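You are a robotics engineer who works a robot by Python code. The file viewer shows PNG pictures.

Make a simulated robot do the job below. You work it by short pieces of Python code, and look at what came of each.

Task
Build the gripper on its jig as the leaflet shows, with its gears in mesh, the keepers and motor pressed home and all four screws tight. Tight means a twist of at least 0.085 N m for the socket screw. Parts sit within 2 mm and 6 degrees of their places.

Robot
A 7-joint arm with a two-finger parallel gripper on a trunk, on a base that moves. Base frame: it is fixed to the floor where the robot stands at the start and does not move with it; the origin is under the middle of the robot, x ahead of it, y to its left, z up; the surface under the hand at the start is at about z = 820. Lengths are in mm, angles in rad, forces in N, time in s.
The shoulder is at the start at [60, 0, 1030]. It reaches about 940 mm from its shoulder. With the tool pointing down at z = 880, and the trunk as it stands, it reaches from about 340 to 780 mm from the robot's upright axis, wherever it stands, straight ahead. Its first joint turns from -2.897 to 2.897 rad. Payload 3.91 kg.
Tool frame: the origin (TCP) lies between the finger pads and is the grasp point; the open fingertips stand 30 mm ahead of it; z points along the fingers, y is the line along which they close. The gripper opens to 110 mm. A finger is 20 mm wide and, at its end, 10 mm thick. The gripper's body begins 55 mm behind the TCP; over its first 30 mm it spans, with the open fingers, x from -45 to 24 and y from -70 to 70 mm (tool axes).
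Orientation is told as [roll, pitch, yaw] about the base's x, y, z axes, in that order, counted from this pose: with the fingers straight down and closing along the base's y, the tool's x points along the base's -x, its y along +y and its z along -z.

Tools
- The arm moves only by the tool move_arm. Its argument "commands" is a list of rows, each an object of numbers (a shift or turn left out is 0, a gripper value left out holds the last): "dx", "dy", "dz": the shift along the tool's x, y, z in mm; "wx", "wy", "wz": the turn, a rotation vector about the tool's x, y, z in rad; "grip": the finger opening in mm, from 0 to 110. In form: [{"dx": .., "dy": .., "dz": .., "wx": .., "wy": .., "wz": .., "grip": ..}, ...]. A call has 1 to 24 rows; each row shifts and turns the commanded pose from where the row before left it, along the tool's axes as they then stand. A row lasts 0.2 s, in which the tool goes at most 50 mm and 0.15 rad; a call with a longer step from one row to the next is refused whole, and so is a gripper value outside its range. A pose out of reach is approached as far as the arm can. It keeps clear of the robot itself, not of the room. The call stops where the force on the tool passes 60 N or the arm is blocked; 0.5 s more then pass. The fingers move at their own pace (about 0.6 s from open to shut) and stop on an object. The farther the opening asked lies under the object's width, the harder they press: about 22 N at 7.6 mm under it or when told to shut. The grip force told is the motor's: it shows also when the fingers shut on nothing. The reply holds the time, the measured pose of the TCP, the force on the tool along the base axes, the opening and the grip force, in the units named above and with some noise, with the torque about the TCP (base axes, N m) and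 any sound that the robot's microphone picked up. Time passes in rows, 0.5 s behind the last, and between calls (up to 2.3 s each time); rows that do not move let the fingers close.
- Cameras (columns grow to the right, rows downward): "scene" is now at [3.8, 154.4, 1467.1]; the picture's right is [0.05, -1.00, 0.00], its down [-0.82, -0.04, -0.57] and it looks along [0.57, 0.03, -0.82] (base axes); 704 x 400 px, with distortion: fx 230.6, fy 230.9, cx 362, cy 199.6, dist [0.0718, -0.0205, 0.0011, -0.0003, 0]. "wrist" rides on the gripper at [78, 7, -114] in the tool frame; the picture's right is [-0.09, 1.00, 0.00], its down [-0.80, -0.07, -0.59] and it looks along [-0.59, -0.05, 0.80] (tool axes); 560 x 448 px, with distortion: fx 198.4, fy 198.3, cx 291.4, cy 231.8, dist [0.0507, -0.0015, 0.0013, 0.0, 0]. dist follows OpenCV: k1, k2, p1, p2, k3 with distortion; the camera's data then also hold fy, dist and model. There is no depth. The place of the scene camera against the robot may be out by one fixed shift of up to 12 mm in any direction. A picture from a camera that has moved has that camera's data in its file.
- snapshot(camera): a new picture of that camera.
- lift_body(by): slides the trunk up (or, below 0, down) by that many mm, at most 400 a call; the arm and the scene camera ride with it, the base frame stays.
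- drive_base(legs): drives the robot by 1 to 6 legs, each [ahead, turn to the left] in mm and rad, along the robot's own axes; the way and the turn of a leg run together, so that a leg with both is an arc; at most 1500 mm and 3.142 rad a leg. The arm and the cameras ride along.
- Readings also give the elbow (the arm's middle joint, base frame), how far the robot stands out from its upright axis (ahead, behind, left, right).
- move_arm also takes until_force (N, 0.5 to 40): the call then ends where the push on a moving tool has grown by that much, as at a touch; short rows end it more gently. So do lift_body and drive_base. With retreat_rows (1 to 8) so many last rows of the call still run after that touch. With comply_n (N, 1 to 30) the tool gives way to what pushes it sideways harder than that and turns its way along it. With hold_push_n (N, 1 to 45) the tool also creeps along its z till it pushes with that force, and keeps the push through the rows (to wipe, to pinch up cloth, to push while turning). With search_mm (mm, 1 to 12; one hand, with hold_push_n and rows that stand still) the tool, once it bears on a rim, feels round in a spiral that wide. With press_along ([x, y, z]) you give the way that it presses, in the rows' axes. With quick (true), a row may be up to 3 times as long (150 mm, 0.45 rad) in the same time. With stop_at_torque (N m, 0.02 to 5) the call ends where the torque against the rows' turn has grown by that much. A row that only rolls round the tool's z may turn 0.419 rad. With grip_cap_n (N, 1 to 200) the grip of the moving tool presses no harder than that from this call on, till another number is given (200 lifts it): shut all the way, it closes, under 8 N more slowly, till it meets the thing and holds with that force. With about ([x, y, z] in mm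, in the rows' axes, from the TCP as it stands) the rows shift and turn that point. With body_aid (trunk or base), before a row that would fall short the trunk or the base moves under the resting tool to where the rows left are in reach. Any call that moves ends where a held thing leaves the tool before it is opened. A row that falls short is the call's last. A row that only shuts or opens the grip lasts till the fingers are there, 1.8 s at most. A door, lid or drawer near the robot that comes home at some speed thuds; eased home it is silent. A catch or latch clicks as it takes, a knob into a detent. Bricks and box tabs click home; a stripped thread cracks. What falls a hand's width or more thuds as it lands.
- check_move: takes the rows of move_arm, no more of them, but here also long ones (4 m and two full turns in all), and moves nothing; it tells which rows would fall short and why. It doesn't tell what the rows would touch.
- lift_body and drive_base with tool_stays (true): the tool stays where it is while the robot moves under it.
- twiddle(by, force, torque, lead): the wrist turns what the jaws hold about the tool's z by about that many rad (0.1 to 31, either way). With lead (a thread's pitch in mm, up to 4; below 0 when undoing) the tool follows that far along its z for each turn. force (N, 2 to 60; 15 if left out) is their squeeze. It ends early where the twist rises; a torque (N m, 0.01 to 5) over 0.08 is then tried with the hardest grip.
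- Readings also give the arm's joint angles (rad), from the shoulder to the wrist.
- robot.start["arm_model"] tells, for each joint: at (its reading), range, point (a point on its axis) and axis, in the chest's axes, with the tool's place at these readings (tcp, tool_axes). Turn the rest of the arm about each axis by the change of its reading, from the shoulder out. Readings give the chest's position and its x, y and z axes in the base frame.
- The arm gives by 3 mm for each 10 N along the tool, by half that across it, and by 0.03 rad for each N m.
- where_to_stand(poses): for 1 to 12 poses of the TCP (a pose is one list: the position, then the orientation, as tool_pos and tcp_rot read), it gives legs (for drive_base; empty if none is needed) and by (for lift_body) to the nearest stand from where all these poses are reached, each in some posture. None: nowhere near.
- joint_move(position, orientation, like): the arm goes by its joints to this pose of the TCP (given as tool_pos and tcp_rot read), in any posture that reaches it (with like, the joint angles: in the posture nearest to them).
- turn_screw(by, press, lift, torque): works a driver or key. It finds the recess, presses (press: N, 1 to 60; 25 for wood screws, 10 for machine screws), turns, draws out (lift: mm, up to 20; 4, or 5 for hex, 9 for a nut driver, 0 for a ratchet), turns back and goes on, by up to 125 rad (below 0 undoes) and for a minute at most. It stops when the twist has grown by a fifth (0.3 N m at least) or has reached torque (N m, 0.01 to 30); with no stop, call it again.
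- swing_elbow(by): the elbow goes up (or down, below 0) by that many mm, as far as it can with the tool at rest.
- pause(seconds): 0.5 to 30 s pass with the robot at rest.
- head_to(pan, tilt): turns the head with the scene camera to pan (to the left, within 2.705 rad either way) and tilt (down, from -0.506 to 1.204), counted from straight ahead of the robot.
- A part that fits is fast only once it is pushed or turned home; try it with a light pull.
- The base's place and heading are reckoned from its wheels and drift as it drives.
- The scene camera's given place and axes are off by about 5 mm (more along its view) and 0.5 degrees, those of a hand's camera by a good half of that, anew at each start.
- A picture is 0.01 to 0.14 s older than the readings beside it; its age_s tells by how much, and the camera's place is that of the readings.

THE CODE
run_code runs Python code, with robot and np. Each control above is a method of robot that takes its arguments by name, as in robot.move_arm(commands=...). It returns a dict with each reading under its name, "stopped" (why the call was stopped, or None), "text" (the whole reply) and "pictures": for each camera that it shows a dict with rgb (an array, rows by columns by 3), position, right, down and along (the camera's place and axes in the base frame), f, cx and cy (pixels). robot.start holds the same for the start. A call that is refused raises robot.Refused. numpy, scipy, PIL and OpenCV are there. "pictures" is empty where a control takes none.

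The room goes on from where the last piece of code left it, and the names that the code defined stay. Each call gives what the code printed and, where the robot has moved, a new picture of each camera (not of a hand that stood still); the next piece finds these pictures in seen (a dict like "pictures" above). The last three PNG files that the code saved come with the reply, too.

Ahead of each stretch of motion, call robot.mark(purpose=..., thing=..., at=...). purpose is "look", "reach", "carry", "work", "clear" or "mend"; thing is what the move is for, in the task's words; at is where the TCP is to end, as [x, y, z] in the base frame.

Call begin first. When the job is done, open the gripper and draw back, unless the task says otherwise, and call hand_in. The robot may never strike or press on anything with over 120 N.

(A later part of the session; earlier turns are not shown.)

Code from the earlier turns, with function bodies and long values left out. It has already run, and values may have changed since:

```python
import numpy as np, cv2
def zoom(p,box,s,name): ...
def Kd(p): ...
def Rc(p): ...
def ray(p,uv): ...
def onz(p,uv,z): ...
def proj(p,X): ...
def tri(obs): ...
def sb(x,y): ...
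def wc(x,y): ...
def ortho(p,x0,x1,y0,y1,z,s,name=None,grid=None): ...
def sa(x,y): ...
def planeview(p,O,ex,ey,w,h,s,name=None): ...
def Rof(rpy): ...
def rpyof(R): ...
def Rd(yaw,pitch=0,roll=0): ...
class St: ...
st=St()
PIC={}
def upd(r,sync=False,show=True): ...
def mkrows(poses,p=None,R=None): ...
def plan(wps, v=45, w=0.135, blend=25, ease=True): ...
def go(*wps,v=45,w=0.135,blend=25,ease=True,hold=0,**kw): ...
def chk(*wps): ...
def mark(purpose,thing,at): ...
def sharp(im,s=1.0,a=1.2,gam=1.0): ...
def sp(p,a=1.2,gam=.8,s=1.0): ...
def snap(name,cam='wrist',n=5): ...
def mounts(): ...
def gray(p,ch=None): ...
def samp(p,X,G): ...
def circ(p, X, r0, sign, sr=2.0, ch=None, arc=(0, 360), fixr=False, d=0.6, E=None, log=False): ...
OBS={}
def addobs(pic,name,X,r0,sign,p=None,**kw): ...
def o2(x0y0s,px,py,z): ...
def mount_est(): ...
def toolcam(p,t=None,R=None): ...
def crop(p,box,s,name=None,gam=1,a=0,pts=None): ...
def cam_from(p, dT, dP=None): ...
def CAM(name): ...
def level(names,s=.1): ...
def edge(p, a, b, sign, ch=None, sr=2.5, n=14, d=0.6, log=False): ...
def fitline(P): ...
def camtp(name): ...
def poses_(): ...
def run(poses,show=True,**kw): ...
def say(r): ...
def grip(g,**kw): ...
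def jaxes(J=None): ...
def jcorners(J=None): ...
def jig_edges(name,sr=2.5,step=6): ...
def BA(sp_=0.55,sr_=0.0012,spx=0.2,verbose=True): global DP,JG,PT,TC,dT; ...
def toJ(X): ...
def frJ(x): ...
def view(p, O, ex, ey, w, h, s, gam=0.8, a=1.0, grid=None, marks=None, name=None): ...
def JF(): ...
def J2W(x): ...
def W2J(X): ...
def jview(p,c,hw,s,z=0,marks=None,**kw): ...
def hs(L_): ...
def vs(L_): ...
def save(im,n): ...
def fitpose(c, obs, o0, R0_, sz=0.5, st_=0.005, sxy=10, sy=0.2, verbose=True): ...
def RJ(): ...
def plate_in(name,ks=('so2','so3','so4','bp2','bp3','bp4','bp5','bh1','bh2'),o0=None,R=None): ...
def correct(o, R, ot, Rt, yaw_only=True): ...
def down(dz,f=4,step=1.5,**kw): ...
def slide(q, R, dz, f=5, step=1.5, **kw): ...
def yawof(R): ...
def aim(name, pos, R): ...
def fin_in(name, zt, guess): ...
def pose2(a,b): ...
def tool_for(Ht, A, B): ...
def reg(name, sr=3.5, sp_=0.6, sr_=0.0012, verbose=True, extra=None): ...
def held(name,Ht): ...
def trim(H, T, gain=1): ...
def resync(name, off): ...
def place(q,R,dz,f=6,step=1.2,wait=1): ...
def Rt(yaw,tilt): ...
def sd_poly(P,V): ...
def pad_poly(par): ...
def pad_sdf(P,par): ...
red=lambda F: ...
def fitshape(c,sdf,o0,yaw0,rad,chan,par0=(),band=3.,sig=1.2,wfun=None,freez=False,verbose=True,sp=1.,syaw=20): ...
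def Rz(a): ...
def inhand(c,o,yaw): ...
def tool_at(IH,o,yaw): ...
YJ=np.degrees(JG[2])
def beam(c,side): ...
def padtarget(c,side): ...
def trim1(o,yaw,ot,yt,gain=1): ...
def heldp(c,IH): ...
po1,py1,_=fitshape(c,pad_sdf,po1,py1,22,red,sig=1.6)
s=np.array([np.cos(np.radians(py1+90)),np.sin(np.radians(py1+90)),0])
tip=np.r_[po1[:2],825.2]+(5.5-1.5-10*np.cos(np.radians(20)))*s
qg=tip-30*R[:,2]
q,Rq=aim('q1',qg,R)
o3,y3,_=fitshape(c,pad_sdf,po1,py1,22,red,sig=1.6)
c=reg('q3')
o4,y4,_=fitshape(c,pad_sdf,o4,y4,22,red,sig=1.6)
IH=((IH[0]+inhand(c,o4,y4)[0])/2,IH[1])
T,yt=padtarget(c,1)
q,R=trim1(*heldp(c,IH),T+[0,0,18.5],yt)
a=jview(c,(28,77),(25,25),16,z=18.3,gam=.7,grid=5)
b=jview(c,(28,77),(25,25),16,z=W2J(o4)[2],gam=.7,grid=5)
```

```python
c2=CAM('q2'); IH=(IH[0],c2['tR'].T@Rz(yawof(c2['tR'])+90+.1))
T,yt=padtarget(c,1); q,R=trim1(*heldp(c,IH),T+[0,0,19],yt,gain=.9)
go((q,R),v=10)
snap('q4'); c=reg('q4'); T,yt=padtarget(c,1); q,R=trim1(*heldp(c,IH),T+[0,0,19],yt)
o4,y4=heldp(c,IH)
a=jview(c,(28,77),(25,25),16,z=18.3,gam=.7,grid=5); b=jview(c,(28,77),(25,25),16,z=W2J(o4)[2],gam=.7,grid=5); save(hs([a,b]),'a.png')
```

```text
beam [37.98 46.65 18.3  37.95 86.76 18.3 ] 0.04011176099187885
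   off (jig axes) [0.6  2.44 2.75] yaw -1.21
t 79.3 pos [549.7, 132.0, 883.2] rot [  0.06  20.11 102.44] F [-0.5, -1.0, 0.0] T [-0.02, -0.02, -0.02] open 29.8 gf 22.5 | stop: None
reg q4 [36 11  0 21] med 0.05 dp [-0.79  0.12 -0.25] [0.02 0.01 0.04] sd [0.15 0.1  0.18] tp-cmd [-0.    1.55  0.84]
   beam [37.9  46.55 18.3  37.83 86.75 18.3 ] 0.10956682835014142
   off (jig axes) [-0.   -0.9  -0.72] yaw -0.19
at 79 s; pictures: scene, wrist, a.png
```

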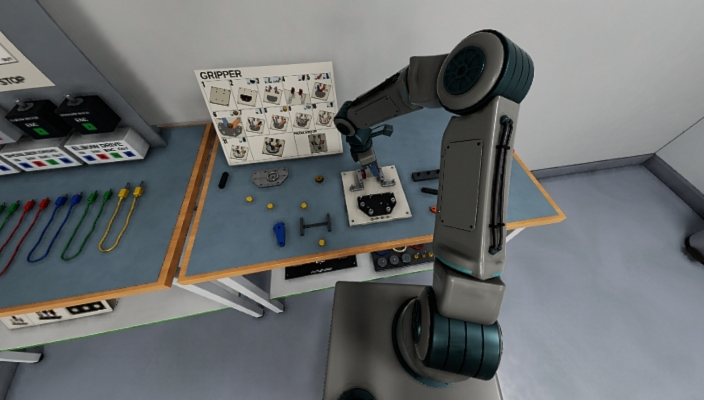

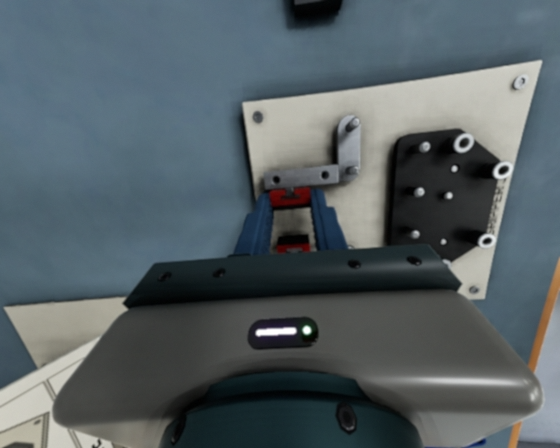

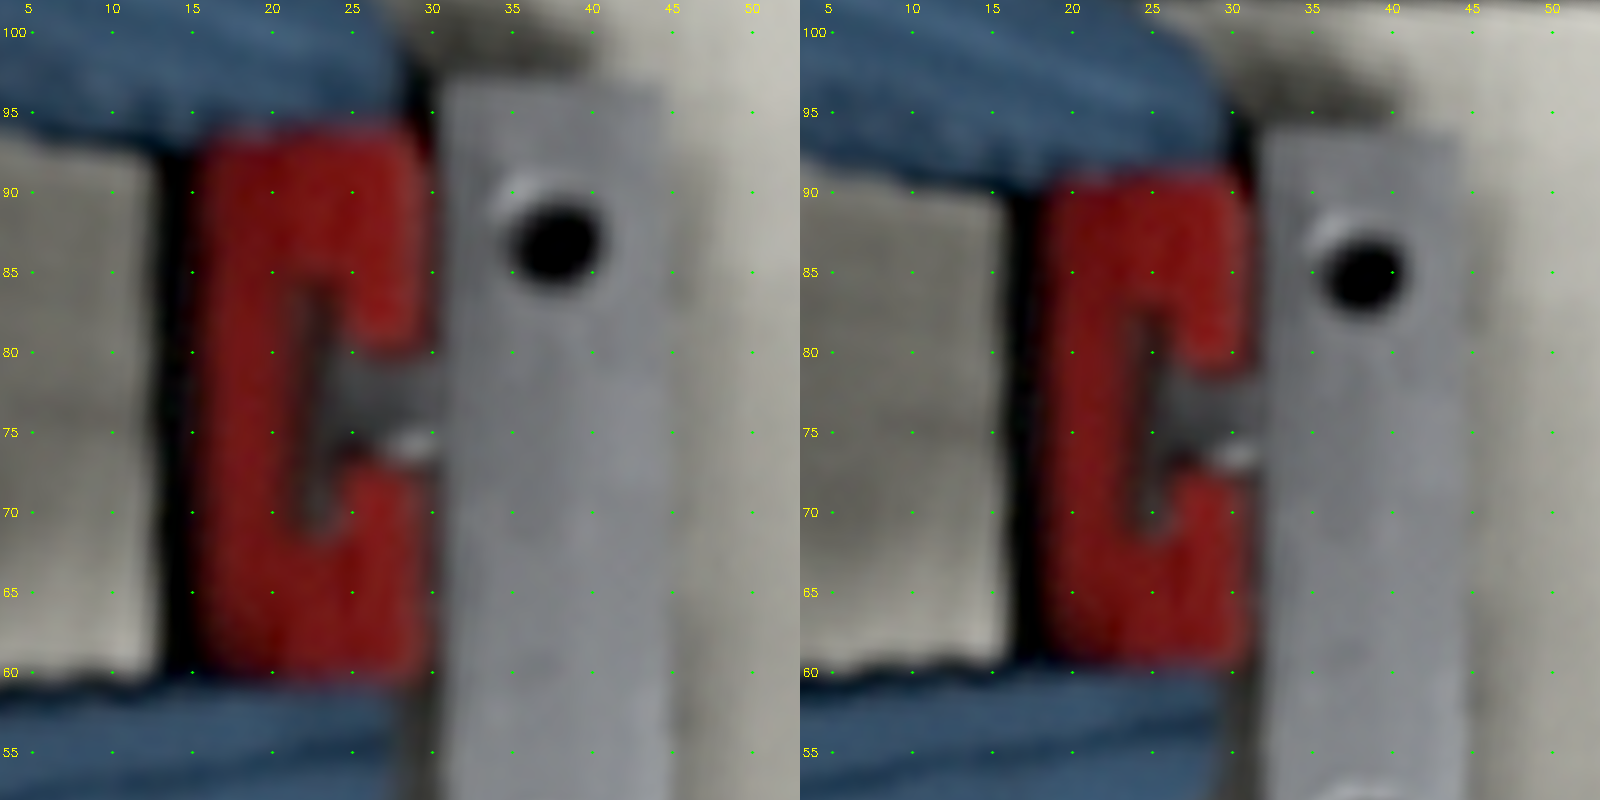

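```python
q,R=trim1(*heldp(c,IH),T+[0,0,18.3],yt,gain=1.0); R=st.R
r=place(q,R,22,f=4,step=1.2,wait=1)
snap('q5'); c=reg('q5'); T,yt=padtarget(c,1); trim1(*heldp(c,IH),T,yt)
a=jview(c,(28,77),(25,25),16,z=18.3,gam=.7,grid=5,name='a.png')
```

```text
off (jig axes) [-0.   -0.9  -0.02] yaw -0.19
t 83.7 pos [550.9, 133.1, 867.2] rot [  0.06  20.11 102.33] F [0.9, -0.2, 0.3] T [-0.02, -0.01, -0.01] open 29.8 gf 22.2 | stop: stopped in row 20: the force on the tool changed by as much as was asked; the commanded pose now lies on the row's line, as far along as the tool got
reg q5 [34 11  0 11] med 0.05 dp [-1.13  1.21  0.81] [ 0.02  0.01 -0.08] sd [0.14 0.1  0.18] tp-cmd [ 0.05  1.66 -1.06]
   beam [37.75 46.5  18.3  37.76 86.77 18.3 ] -0.018137976583327386
   off (jig axes) [0.03 0.01 0.71] yaw -0.16
at 84 s; pictures: scene, wrist, a.png
```

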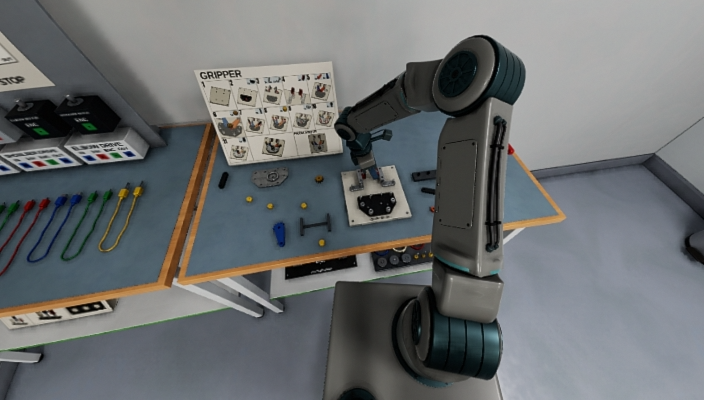

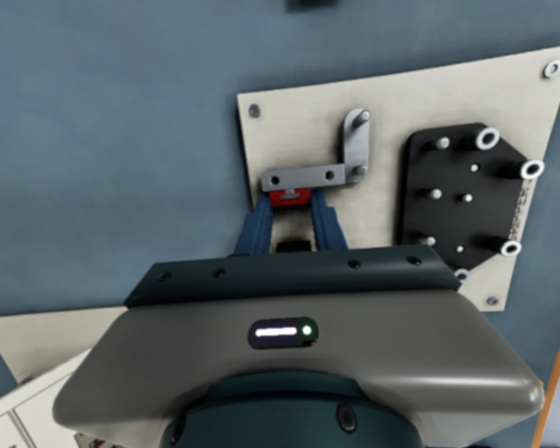

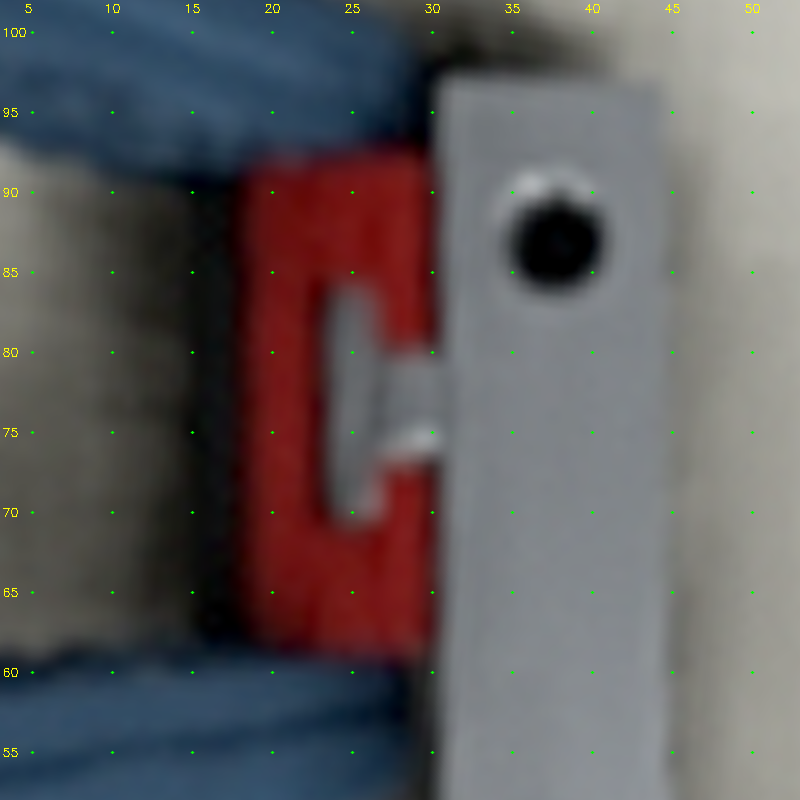

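```python
mark('clear','pad',st.p+[0,0,40])
grip(42)
snap('q6'); reg('q6')
q=np.array([406.5,-92,893.]); R=Rd(63)
mark('reach','orange gear arm',[406.5,-92,851])
go((st.p+[-1.5,7,42],None),((480,20,920),Rt(80,8),45),(q,R),blend=35,hold=1)
snap('o1'); print(st.r['joint angles'],CAM('o1')['tp']-st.p)
ortho(sp(CAM('o1'),gam=.8),360,450,-150,-45,826,12,'a.png',grid=10);
PINS={'bL2':(-49.7,-25),'bL1':(-17.4,-25),'bR1':(17.4,-25),'bR2':(49.7,-25),'fL2':(-71.8,25.5),'fL1':(-39.6,25.5),'fR1':(39.6,25.5),'fR2':(71.8,25.5)}
save(vs([hs([jview(CAM(n),c,8,12,z=24,grid=2,gam=.8) for c in PINS.values()]) for n in ('fl7','fr5','p5','p8','q4','q6')]),'b.png')
```

```text
t 84.3 pos [550.9, 133.2, 867.1] rot [  0.06  20.11 102.44] F [-0.6, 0.4, 0.2] T [0.02, -0.03, 0.01] open 41.9 gf 0.0 | stop: None
    ['mean force: [0.05, -0.07, 0.15]']
reg q6 [34 11  0 11] med 0.05 dp [-1.2   1.23  0.87] [ 0.02  0.   -0.08] sd [0.14 0.1  0.18] tp-cmd [ 0.04  1.83 -1.21]
t 86.6 pos [405.8, -88.2, 894.1] rot [-0.11  0.   62.91] F [-0.2, 0.8, -0.3] T [-0.03, -0.01, 0.02] open 44.7 gf 0.1 | stop: None
[0.942, 0.407, 0.789, 2.316, -0.524, 0.597, -0.85] [-0.45  2.28 -0.47]
at 87 s; pictures: scene, wrist, a.png, b.png
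```

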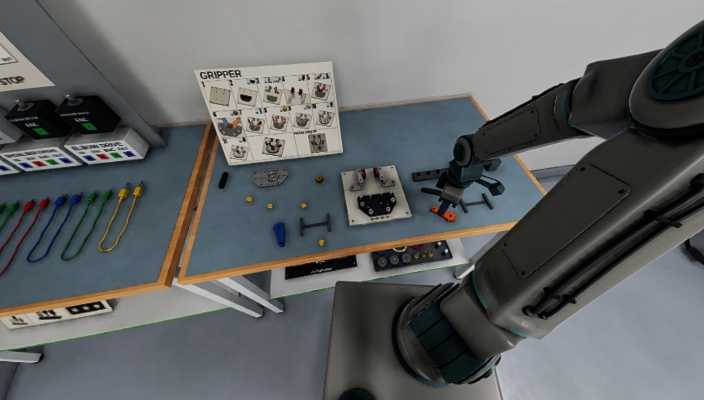

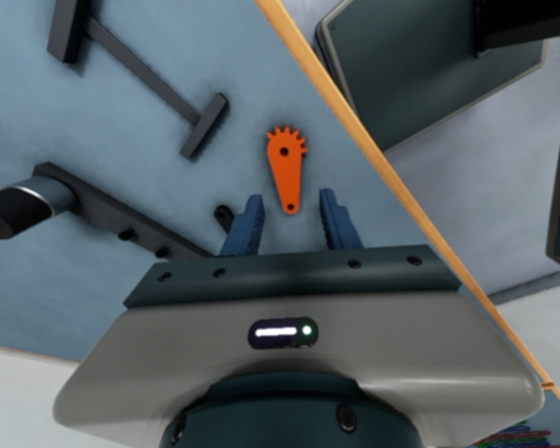

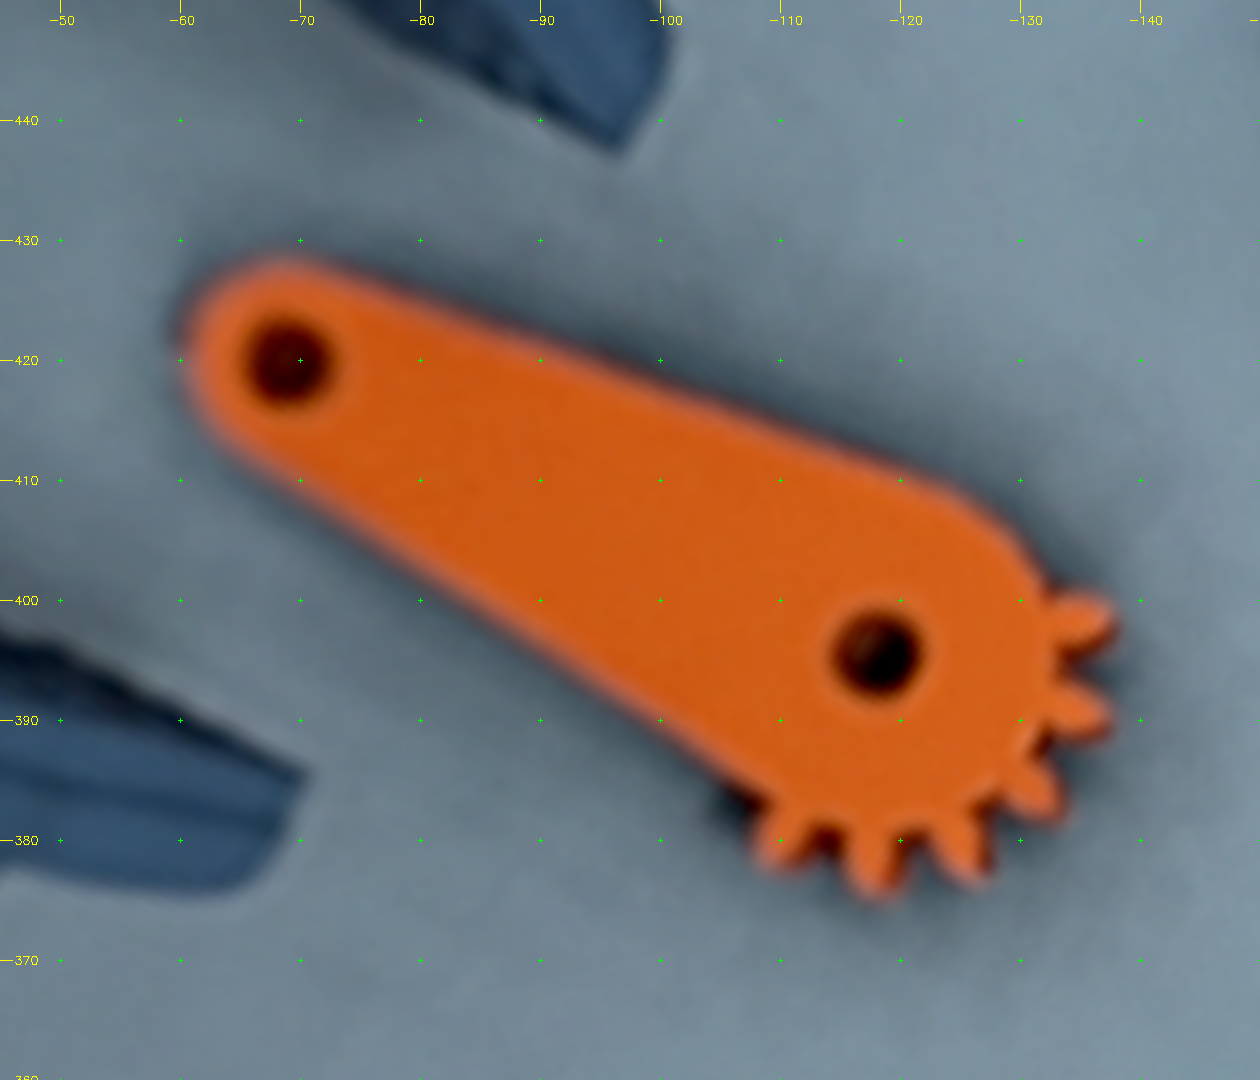

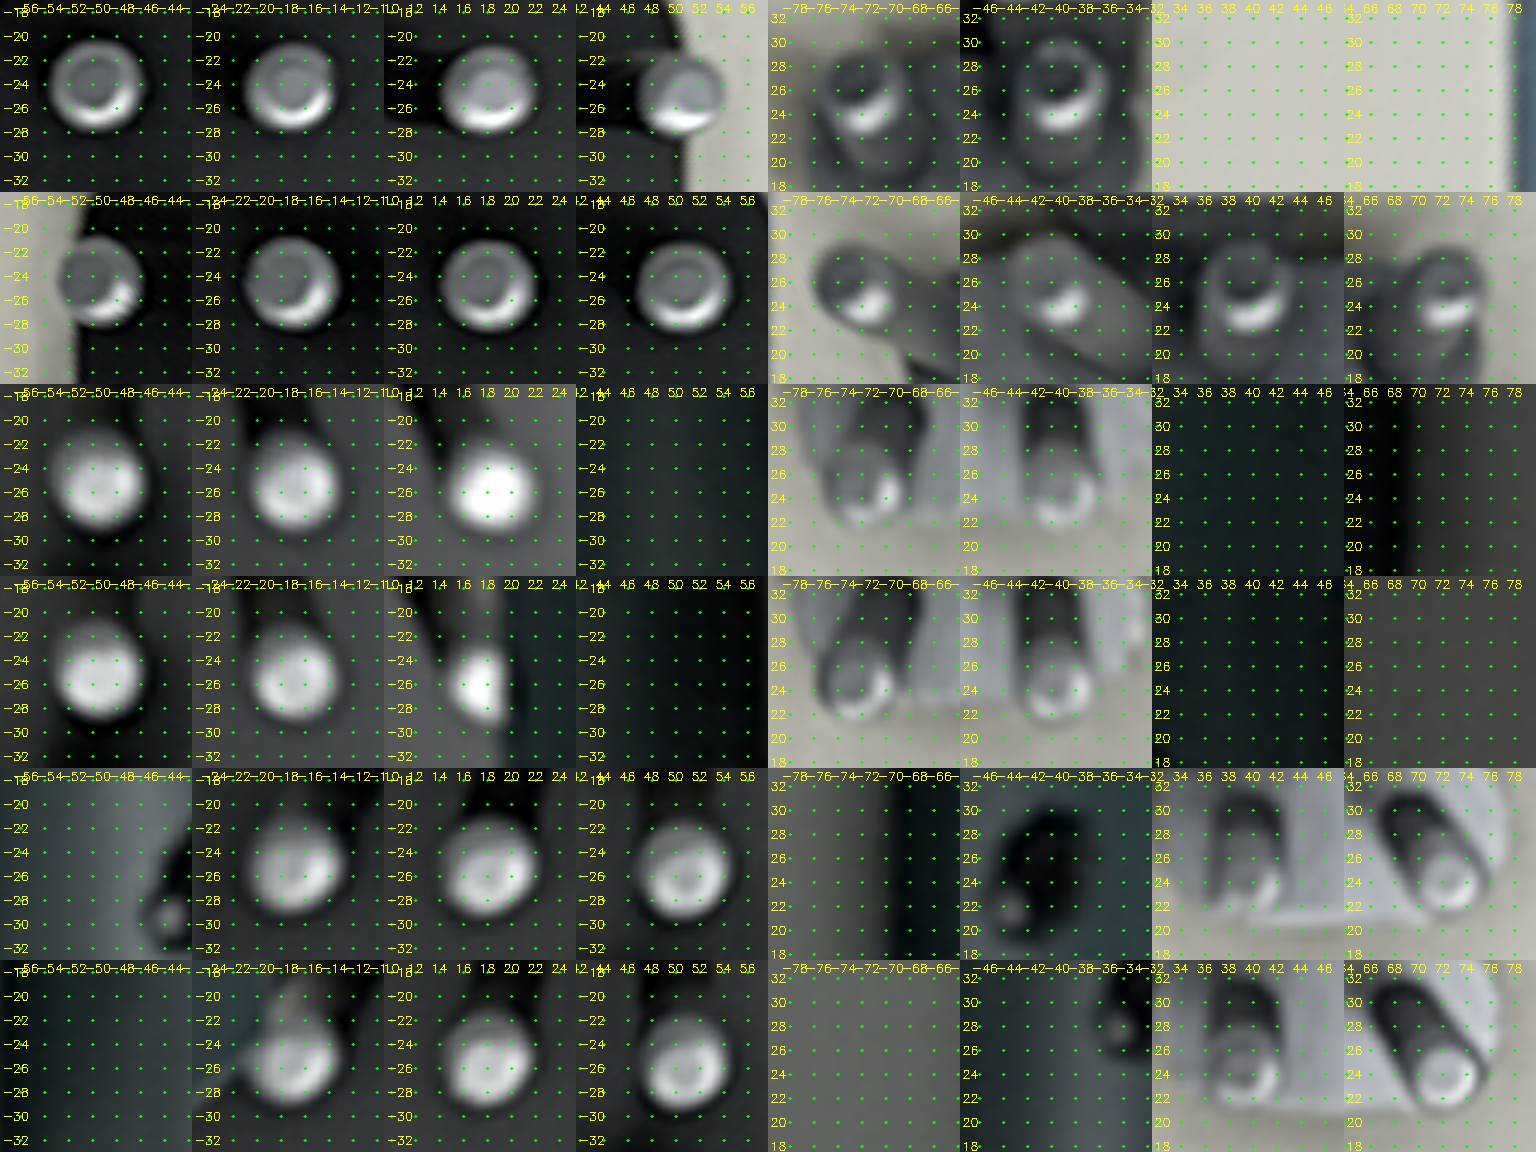

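```python
PIN={'bL2':(-49.8,-24.3),'bL1':(-17.5,-24.6),'bR1':(17.9,-24.9),'bR2':(50.4,-25.1),'fL2':(-72.2,25.7),'fL1':(-39.7,25.7),'fR1':(39.5,25.2),'fR2':(72.0,25.1)}
c=CAM('o1'); RCH=(1,0,0)
h2,r2,_=circ(c,(395.4,-118.1,826),3.9,1,sr=.5,ch=RCH); h1,r1,_=circ(c,(419.8,-69.1,826),3.9,1,sr=.5,ch=RCH); print(h2,h1,r2,r1,np.linalg.norm(h1-h2))
OBS[('o1','oh2')]=proj(c,h2); OBS[('o1','oh1')]=proj(c,h1)
d=(h1-h2)/np.linalg.norm(h1-h2); ang=np.degrees(np.arctan2(d[1],d[0]))
q,R=aim('o1',np.r_[(h2+30*d)[:2],851],Rd(ang))
run(plan([(q+[0,0,14],R,36),(q,R)],v=25,blend=8)+[(q,R,None)])
snap('o2'); c=CAM('o2'); print(c['tp'])
g2,r2,_=circ(c,h2,3.9,1,sr=1.5,ch=RCH); g1,r1,_=circ(c,h1,3.9,1,sr=1.5,ch=RCH); print(g2,g1,r2,r1,np.linalg.norm(g1-g2))
grip(0)
snap('o3'); c=CAM('o3'); print(c['tp'])
g2,r2,_=circ(c,g2,3.9,1,sr=2,ch=RCH); g1,r1,_=circ(c,g1,3.9,1,sr=2,ch=RCH); print(g2,g1,r2,r1,np.linalg.norm(g1-g2)); Ht=(np.array([g2,g1])-c['tp'])@c['tR']; print(Ht)
crop(PIC['o3'],(220,120,370,260),7,'a.png',gam=.8,a=1,pts=proj(c,[g2,g1]));
```

```text
[ 395.44 -118.1   826.  ] [419.74 -69.04 826.  ] 3.5042246708702605 3.4335764099558723 54.74585459812719
t 87.6 pos [409.3, -90.2, 852.3] rot [ 0.11  0.11 64.  ] F [-0.3, 0.4, -0.2] T [0.02, -0.02, 0.07] open 36.0 gf 0.0 | stop: None
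[408.6  -91.35 851.52]
[ 395.78 -116.98  826.  ] [420.16 -67.6  826.  ] 3.617480532459327 3.4832954376963503 55.068651003311885
t 88.2 pos [409.3, -90.2, 852.3] rot [ 0.11  0.11 64.  ] F [-0.1, -0.5, -0.6] T [0.02, -0.04, -0.02] open 23.3 gf 22.7 | stop: None
    ['mean force: [0.13, 0.09, -0.01]']
[408.54 -91.39 851.42]
[ 395.85 -117.13  826.  ] [420.28 -67.7  826.  ] 3.5856668205225573 3.556371257689804 55.130527722872884
[[ 28.63   0.07  25.5 ]
 [-26.5   -0.22  25.34]]
at 88 s; pictures: scene, wrist, a.png
```

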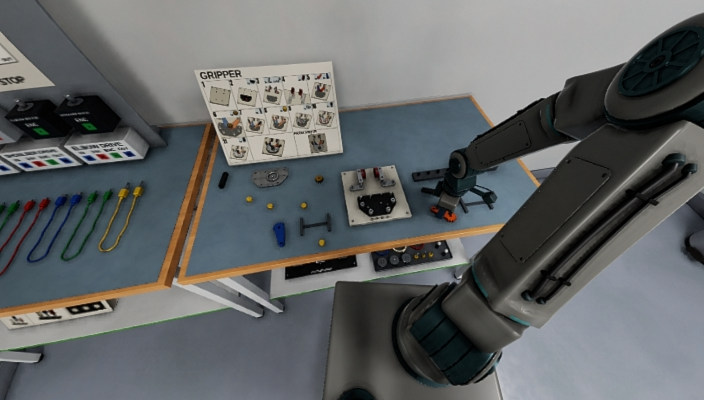

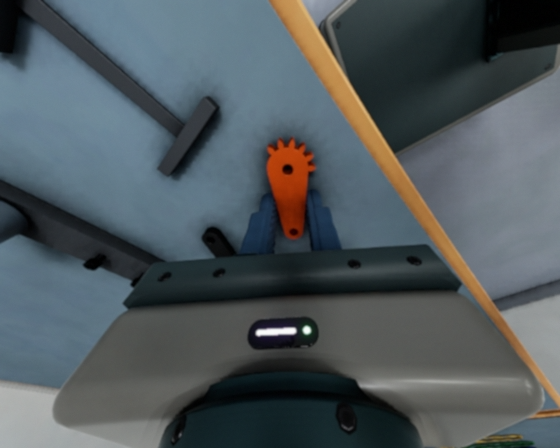

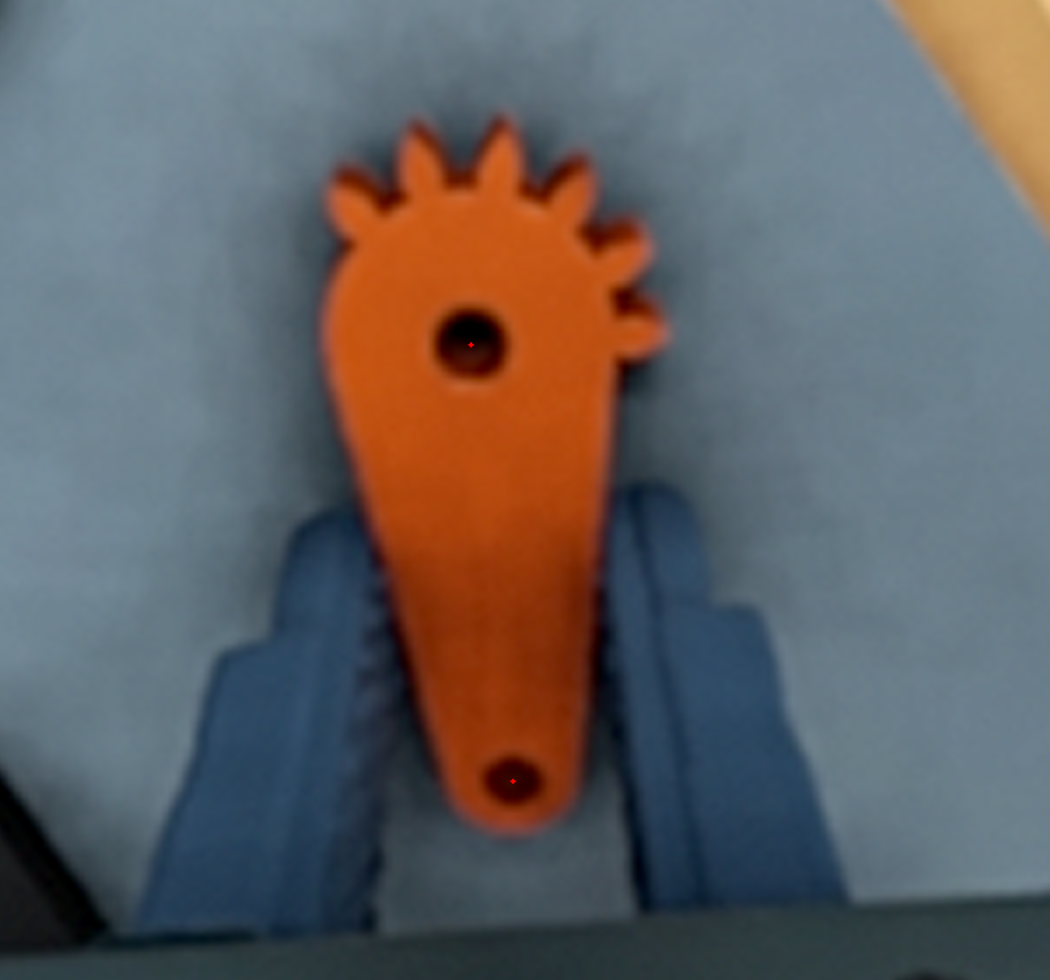

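```python
def two_in(name,Ht,r,D=55.,ch=None,sr=2,sign=1,log=False):
    # two holes of a held flat part; the depth comes from their known distance
    c=CAM(name); W=c['tp']+np.array(Ht)@c['tR'].T
    G=np.array([circ(c,w,r,sign,sr=sr,ch=ch,log=log)[0] for w in W]); k=D/np.linalg.norm(G[1]-G[0])
    G2=c['position']+(G-c['position'])*k; T1=(G-c['tp'])@c['tR']; T2=(G2-c['tp'])@c['tR']
    print('   in hand',T1.ravel(),'dist %.2f'%(D/k),'scaled',T2.ravel()); return T1,T2
Ht=two_in('o3',Ht,3.55,ch=RCH)[1]
def tgt(a,b,z): return J2W([[*PIN[a],z],[*PIN[b],z]])
q,R=tool_for(Ht,*tgt('bR1','fR1',38)); q=q-np.array([-.8,1.8,-.5]); print(q,yawof(R))
mark('carry','orange gear arm',q-[0,0,22])
go((st.p+[0,0,55],None),(q+[0,0,22],R),(q,R),blend=25,hold=2)
snap('o4'); c=reg('o4'); T1,T2=two_in('o4',Ht,3.55,ch=RCH)
q,R=trim(held('o4',Ht),tgt('bR1','fR1',36))
jview(c,(25,0),(60,55),10,z=25,gam=.7,grid=5,name='a.png',marks=[((*v,25),3.5) for v in PIN.values()]);
```

```text
in hand [ 28.63   0.07  25.5  -26.5   -0.22  25.34] dist 55.14 scaled [ 28.75   0.09  25.15 -26.25  -0.2   25.  ]
[482.75  95.17 892.27] -10.335237135053664
t 91.6 pos [483.1, 97.7, 893.3] rot [  0.11   0.06 -10.14] F [-0.7, 0.2, -0.4] T [0.0, -0.01, 0.02] open 23.3 gf 22.1 | stop: None
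    ['mean force: [0.01, 0.16, -0.43]']
reg o4 [22  9 27 14] med 0.06 dp [-1.7  -0.22 -0.74] [ 0.04 -0.02 -0.04] sd [0.09 0.16 0.08] tp-cmd [-1.84  2.16  0.19]
   in hand [ 28.75  -0.1   25.15 -26.44  -0.47  25.  ] dist 55.19 scaled [ 28.91  -0.07  24.68 -26.09  -0.44  24.53]
   off (jig axes) [-0.57 -0.92  2.69] yaw 0.03
at 92 s; pictures: scene, wrist, a.png
```

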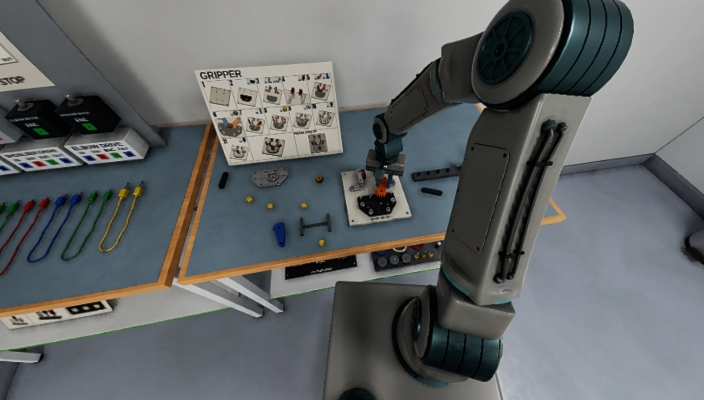

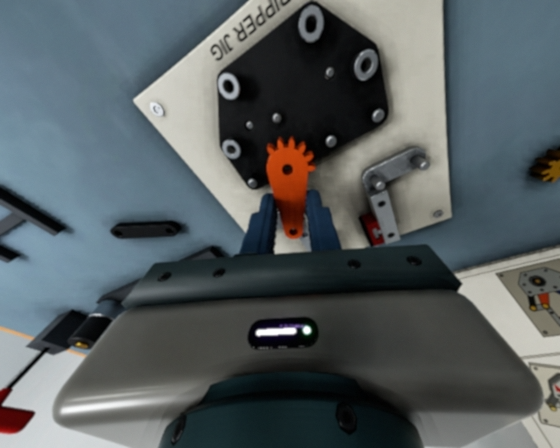

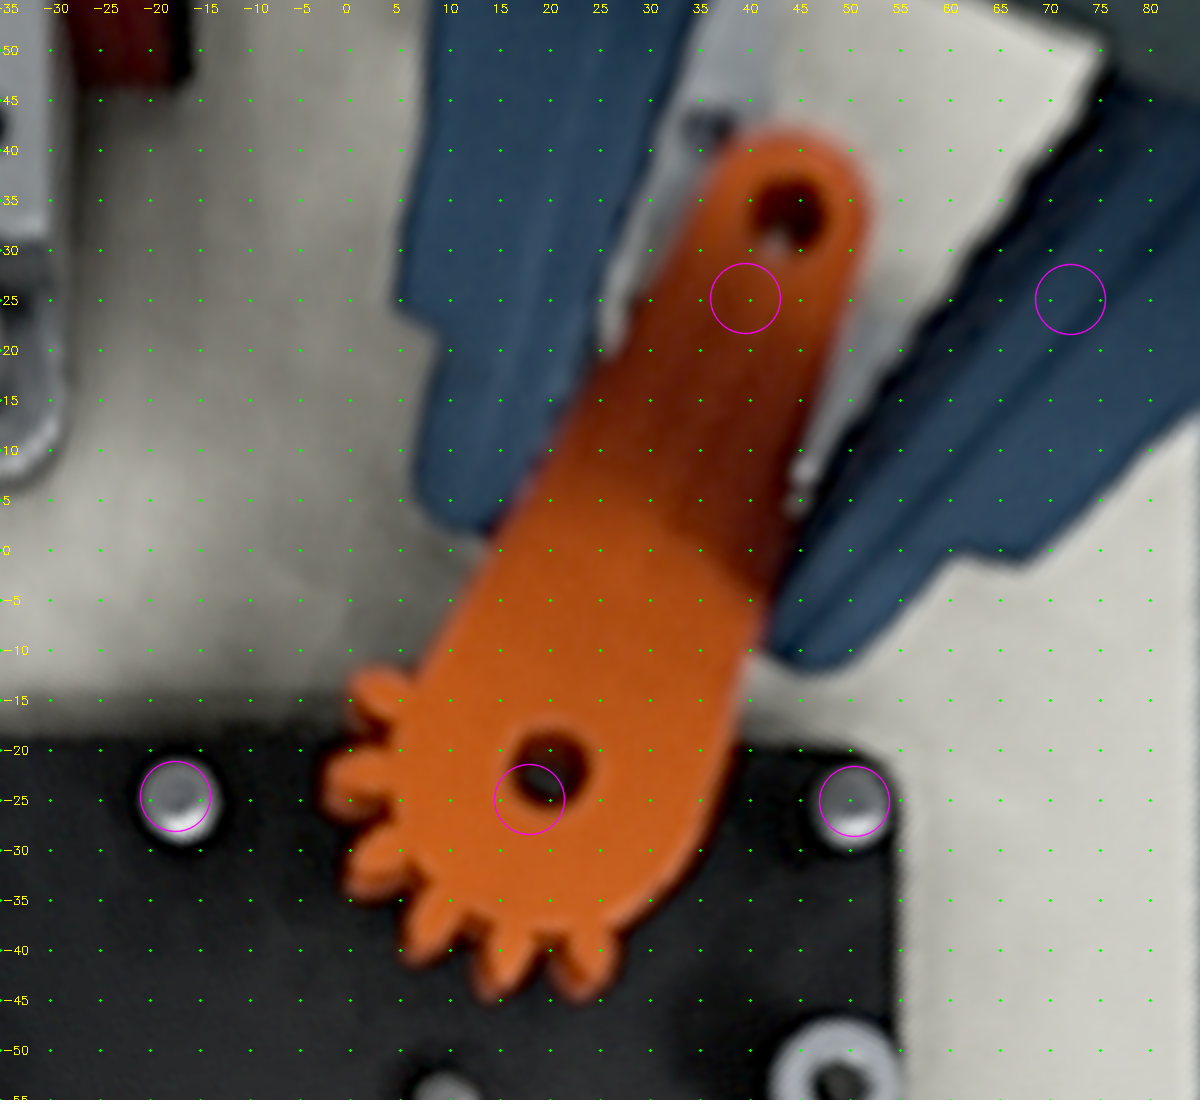

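```python
Ht=(Ht+T2)/2
q,R=trim(held('o4',Ht),tgt('bR1','fR1',36))
r=place(q,R,25,f=5,step=1.5,wait=0)
snap('o5'); c=reg('o5'); T1,T2=two_in('o5',Ht,3.55,ch=RCH); trim(held('o5',Ht),tgt('bR1','fR1',16))
jview(c,(25,0),(60,55),10,z=16,gam=.7,grid=5,name='a.png',marks=[((*v,25),3.5) for v in PIN.values()]);
```

```text
off (jig axes) [-0.51 -1.03  2.93] yaw -0.01
t 95.2 pos [482.4, 96.3, 872.5] rot [  0.11   0.06 -10.14] F [-0.3, -0.4, 0.9] T [-0.02, 0.03, -0.03] open 23.2 gf 21.9 | stop: stopped in row 15: the force on the tool changed by as much as was asked; the commanded pose now lies on the row's line, as far along as the tool got
reg o5 [22  7 26 12] med 0.05 dp [ 0.22 -1.1   0.79] [ 0.02 -0.01 -0.03] sd [0.07 0.13 0.07] tp-cmd [-1.49  1.69 -0.98]
   in hand [ 26.78   3.29  24.92 -24.57  -1.6   24.76] dist 51.58 scaled [ 23.44   3.03  34.12 -31.31  -2.19  33.95]
   off (jig axes) [0.5  0.23 1.98] yaw 0.04
at 95 s; pictures: scene, wrist, a.png
```

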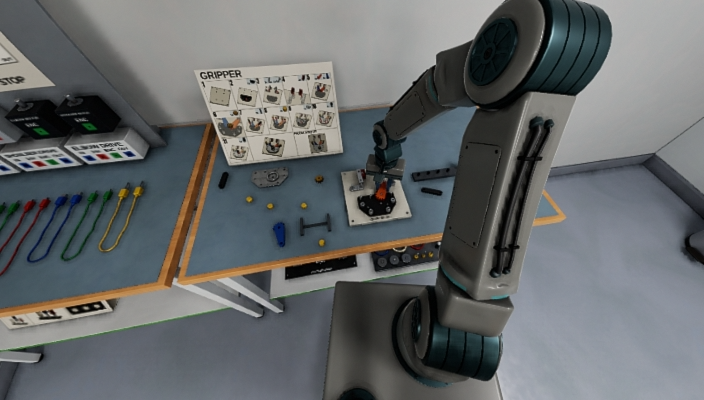

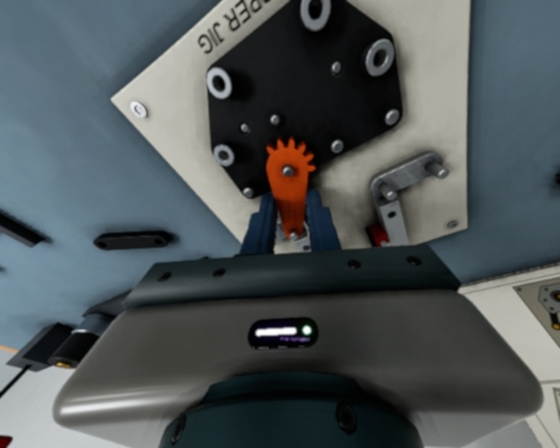

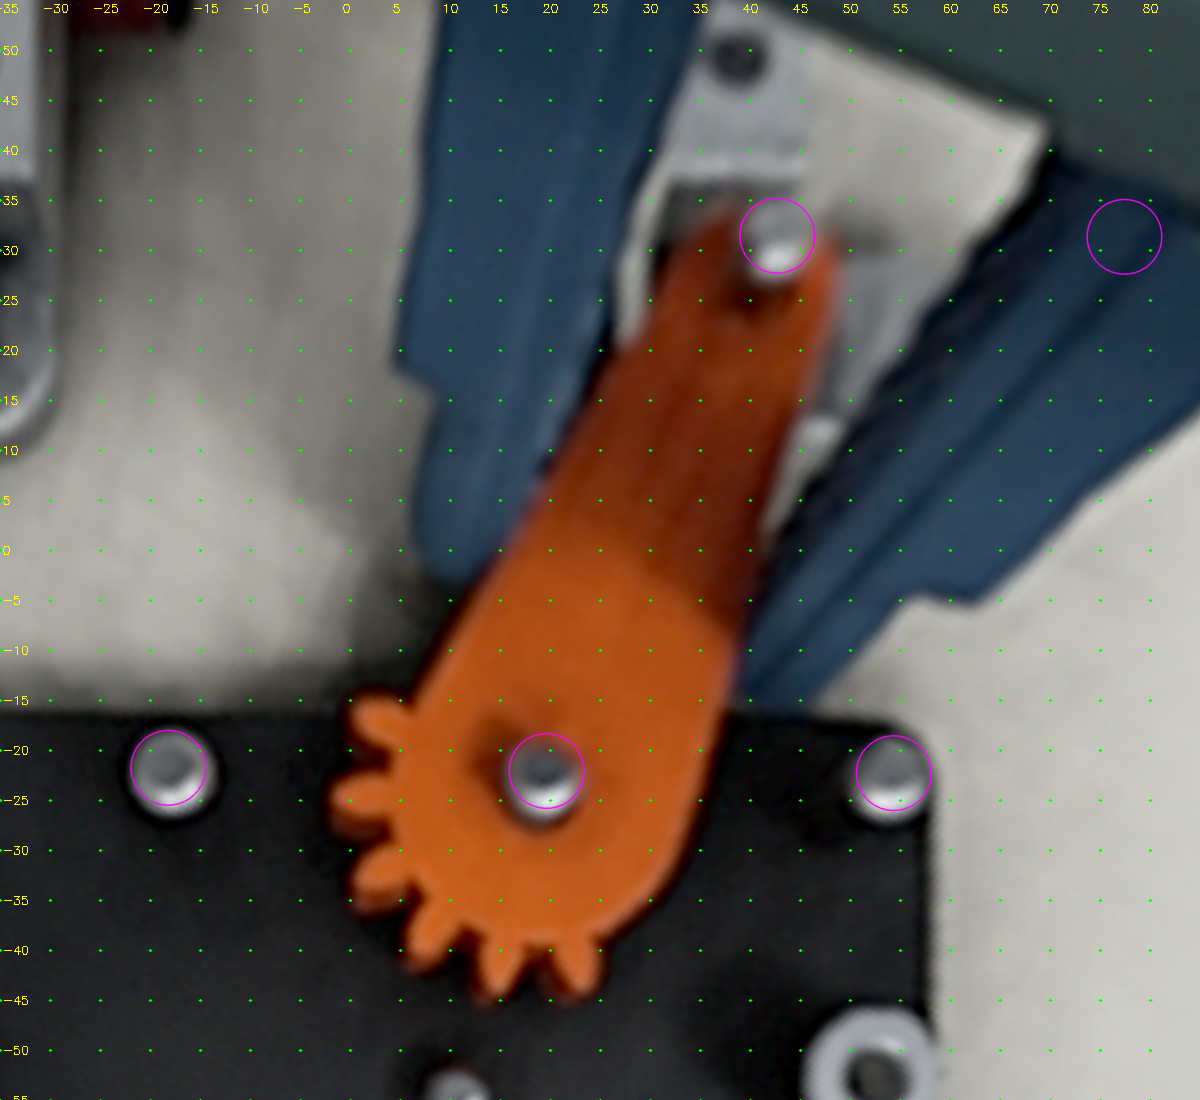

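```python
mark('clear','orange gear arm',st.p+[0,0,40])
grip(31)
snap('o6'); reg('o6')
q=np.array([299.5,402.5,892.]); R=Rd(201.3)
chk((st.p+[0,0,45],),((420,230,925),Rd(90)),(q,R))
mark('reach','blue gear arm',[299.5,404,851])
go((st.p+[0,0,45],None),((420,230,925),Rd(90),45),(q,R),blend=35,hold=1,w=.148)
snap('b1'); print(st.r['joint angles'],CAM('b1')['tp']-st.p)
ortho(sp(CAM('b1'),gam=.7),255,355,360,450,826,11,'a.png',grid=10);
```

```text
t 95.7 pos [482.5, 96.3, 872.4] rot [  0.11   0.17 -10.14] F [-0.4, 0.1, 0.1] T [-0.03, -0.01, -0.02] open 31.0 gf 0.0 | stop: None
    ['mean force: [0.1, 0.03, 0.52]']
reg o6 [20  7 26 12] med 0.04 dp [ 0.28 -1.12  0.78] [ 0.02 -0.01 -0.03] sd [0.07 0.13 0.07] tp-cmd [-1.46  1.78 -1.11]
every row is in reach
t 99.2 pos [407.2, 249.3, 921.7] rot [  0.06   0.   101.24] F [-0.8, -0.1, -0.5] T [0.0, 0.0, -0.03] open 45.3 gf 0.0 | stop: None
t 102.3 pos [299.9, 403.7, 890.4] rot [   0.      0.   -158.77] F [-0.5, -0.6, -0.5] T [-0.01, 0.01, 0.0] open 45.3 gf 0.1 | stop: None
[-0.182, 0.927, 1.211, 1.951, -1.026, 1.063, -1.644] [-0.26  1.98 -1.33]
at 102 s; pictures: scene, wrist, a.png
```

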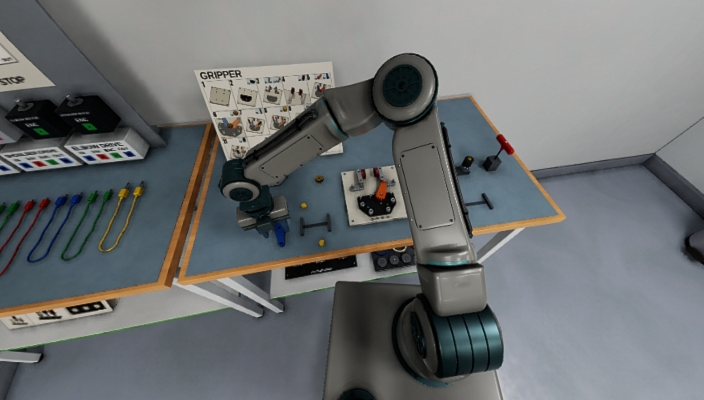

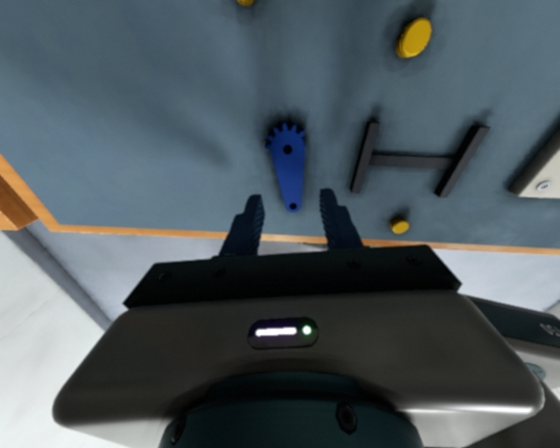

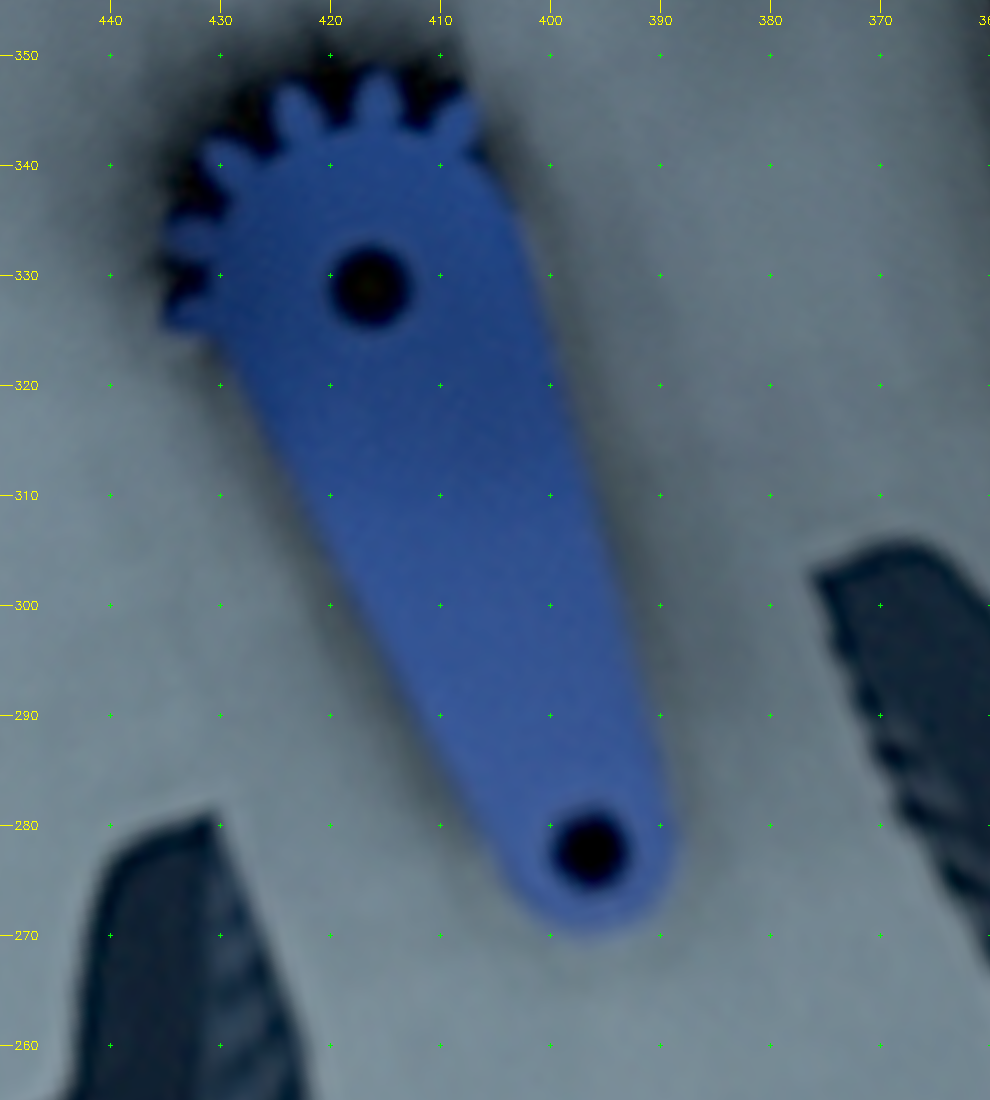

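```python
print(st.r['elbow'])
c=CAM('b1'); BCH=(0,0,1)
h2,r2,_=circ(c,(329,416.3,826),3.6,1,sr=.5,ch=BCH); h1,r1,_=circ(c,(277.7,396.3,826),3.6,1,sr=.5,ch=BCH); print(h2,h1,r2,r1,np.linalg.norm(h1-h2))
d=(h1-h2)/np.linalg.norm(h1-h2); ang=np.degrees(np.arctan2(d[1],d[0]))
q,R=aim('b1',np.r_[(h2+29*d)[:2],851],Rd(ang))
run(plan([(q+[0,0,14],R,36),(q,R)],v=25,blend=8)+[(q,R,None),(q,R,0)])
snap('b2'); c=CAM('b2'); print(c['tp'])
Ht=two_in('b2',(np.array([h2,h1])-c['tp'])@c['tR'],3.55,ch=BCH,sr=2.5)[1]
q,R=tool_for(Ht,*tgt('bL1','fL1',38)); q=q-np.array([-1.3,1.8,-.8]); print(q,yawof(R))
mark('carry','blue gear arm',q-[0,0,21])
go((st.p+[0,0,55],None),(q+[-25,40,25],Rd(70)),(q+[0,0,18],R),(q,R),blend=25,hold=2,w=.148)
snap('b3'); c=reg('b3'); T1,T2=two_in('b3',Ht,3.55,ch=BCH)
q,R=trim(held('b3',Ht),tgt('bL1','fL1',36))
jview(c,(-15,0),(60,55),10,z=25,gam=.7,grid=5,name='a.png',marks=[((*v,25),3.5) for v in PIN.values()]);
```

```text
[359.1, 91.3, 1251.4]
[328.92 416.37 826.  ] [277.68 396.32 826.  ] 3.6051219334005324 3.309497327545018 55.02137008724602
t 103.8 pos [300.2, 403.9, 852.3] rot [   0.     -0.11 -158.77] F [0.0, 0.1, 0.2] T [0.01, 0.02, 0.0] open 23.0 gf 21.9 | stop: None
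    ['mean force: [-0.24, -0.19, -0.11]']
[301.35 404.82 850.46]
   in hand [ 29.97   0.02  24.46 -24.93  -0.18  24.46] dist 54.90 scaled [ 29.88   0.01  24.72 -25.12  -0.19  24.72]
[471.66 152.82 892.22] 36.7101145192671
t 106.9 pos [403.2, 257.6, 912.9] rot [  0.    -0.06 108.92] F [0.4, 0.6, 0.3] T [-0.05, 0.0, -0.05] open 23.0 gf 21.8 | stop: None
t 109.4 pos [470.9, 154.2, 892.0] rot [ 0.06  0.11 37.01] F [-0.3, -0.6, -0.1] T [-0.01, 0.02, 0.04] open 23.0 gf 22.0 | stop: None
    ['mean force: [0.43, 0.31, -0.28]']
reg b3 [29  9 25 12] med 0.04 dp [-1.03 -0.28 -0.28] [-0.01  0.    0.02] sd [0.1  0.13 0.08] tp-cmd [-0.75  0.87 -0.39]
   in hand [ 30.21   0.04  24.72 -24.98  -0.08  24.72] dist 55.19 scaled [ 30.37   0.06  24.24 -24.63  -0.06  24.25]
   off (jig axes) [1.07 0.26 2.42] yaw 0.28
at 109 s; pictures: scene, wrist, a.png
```

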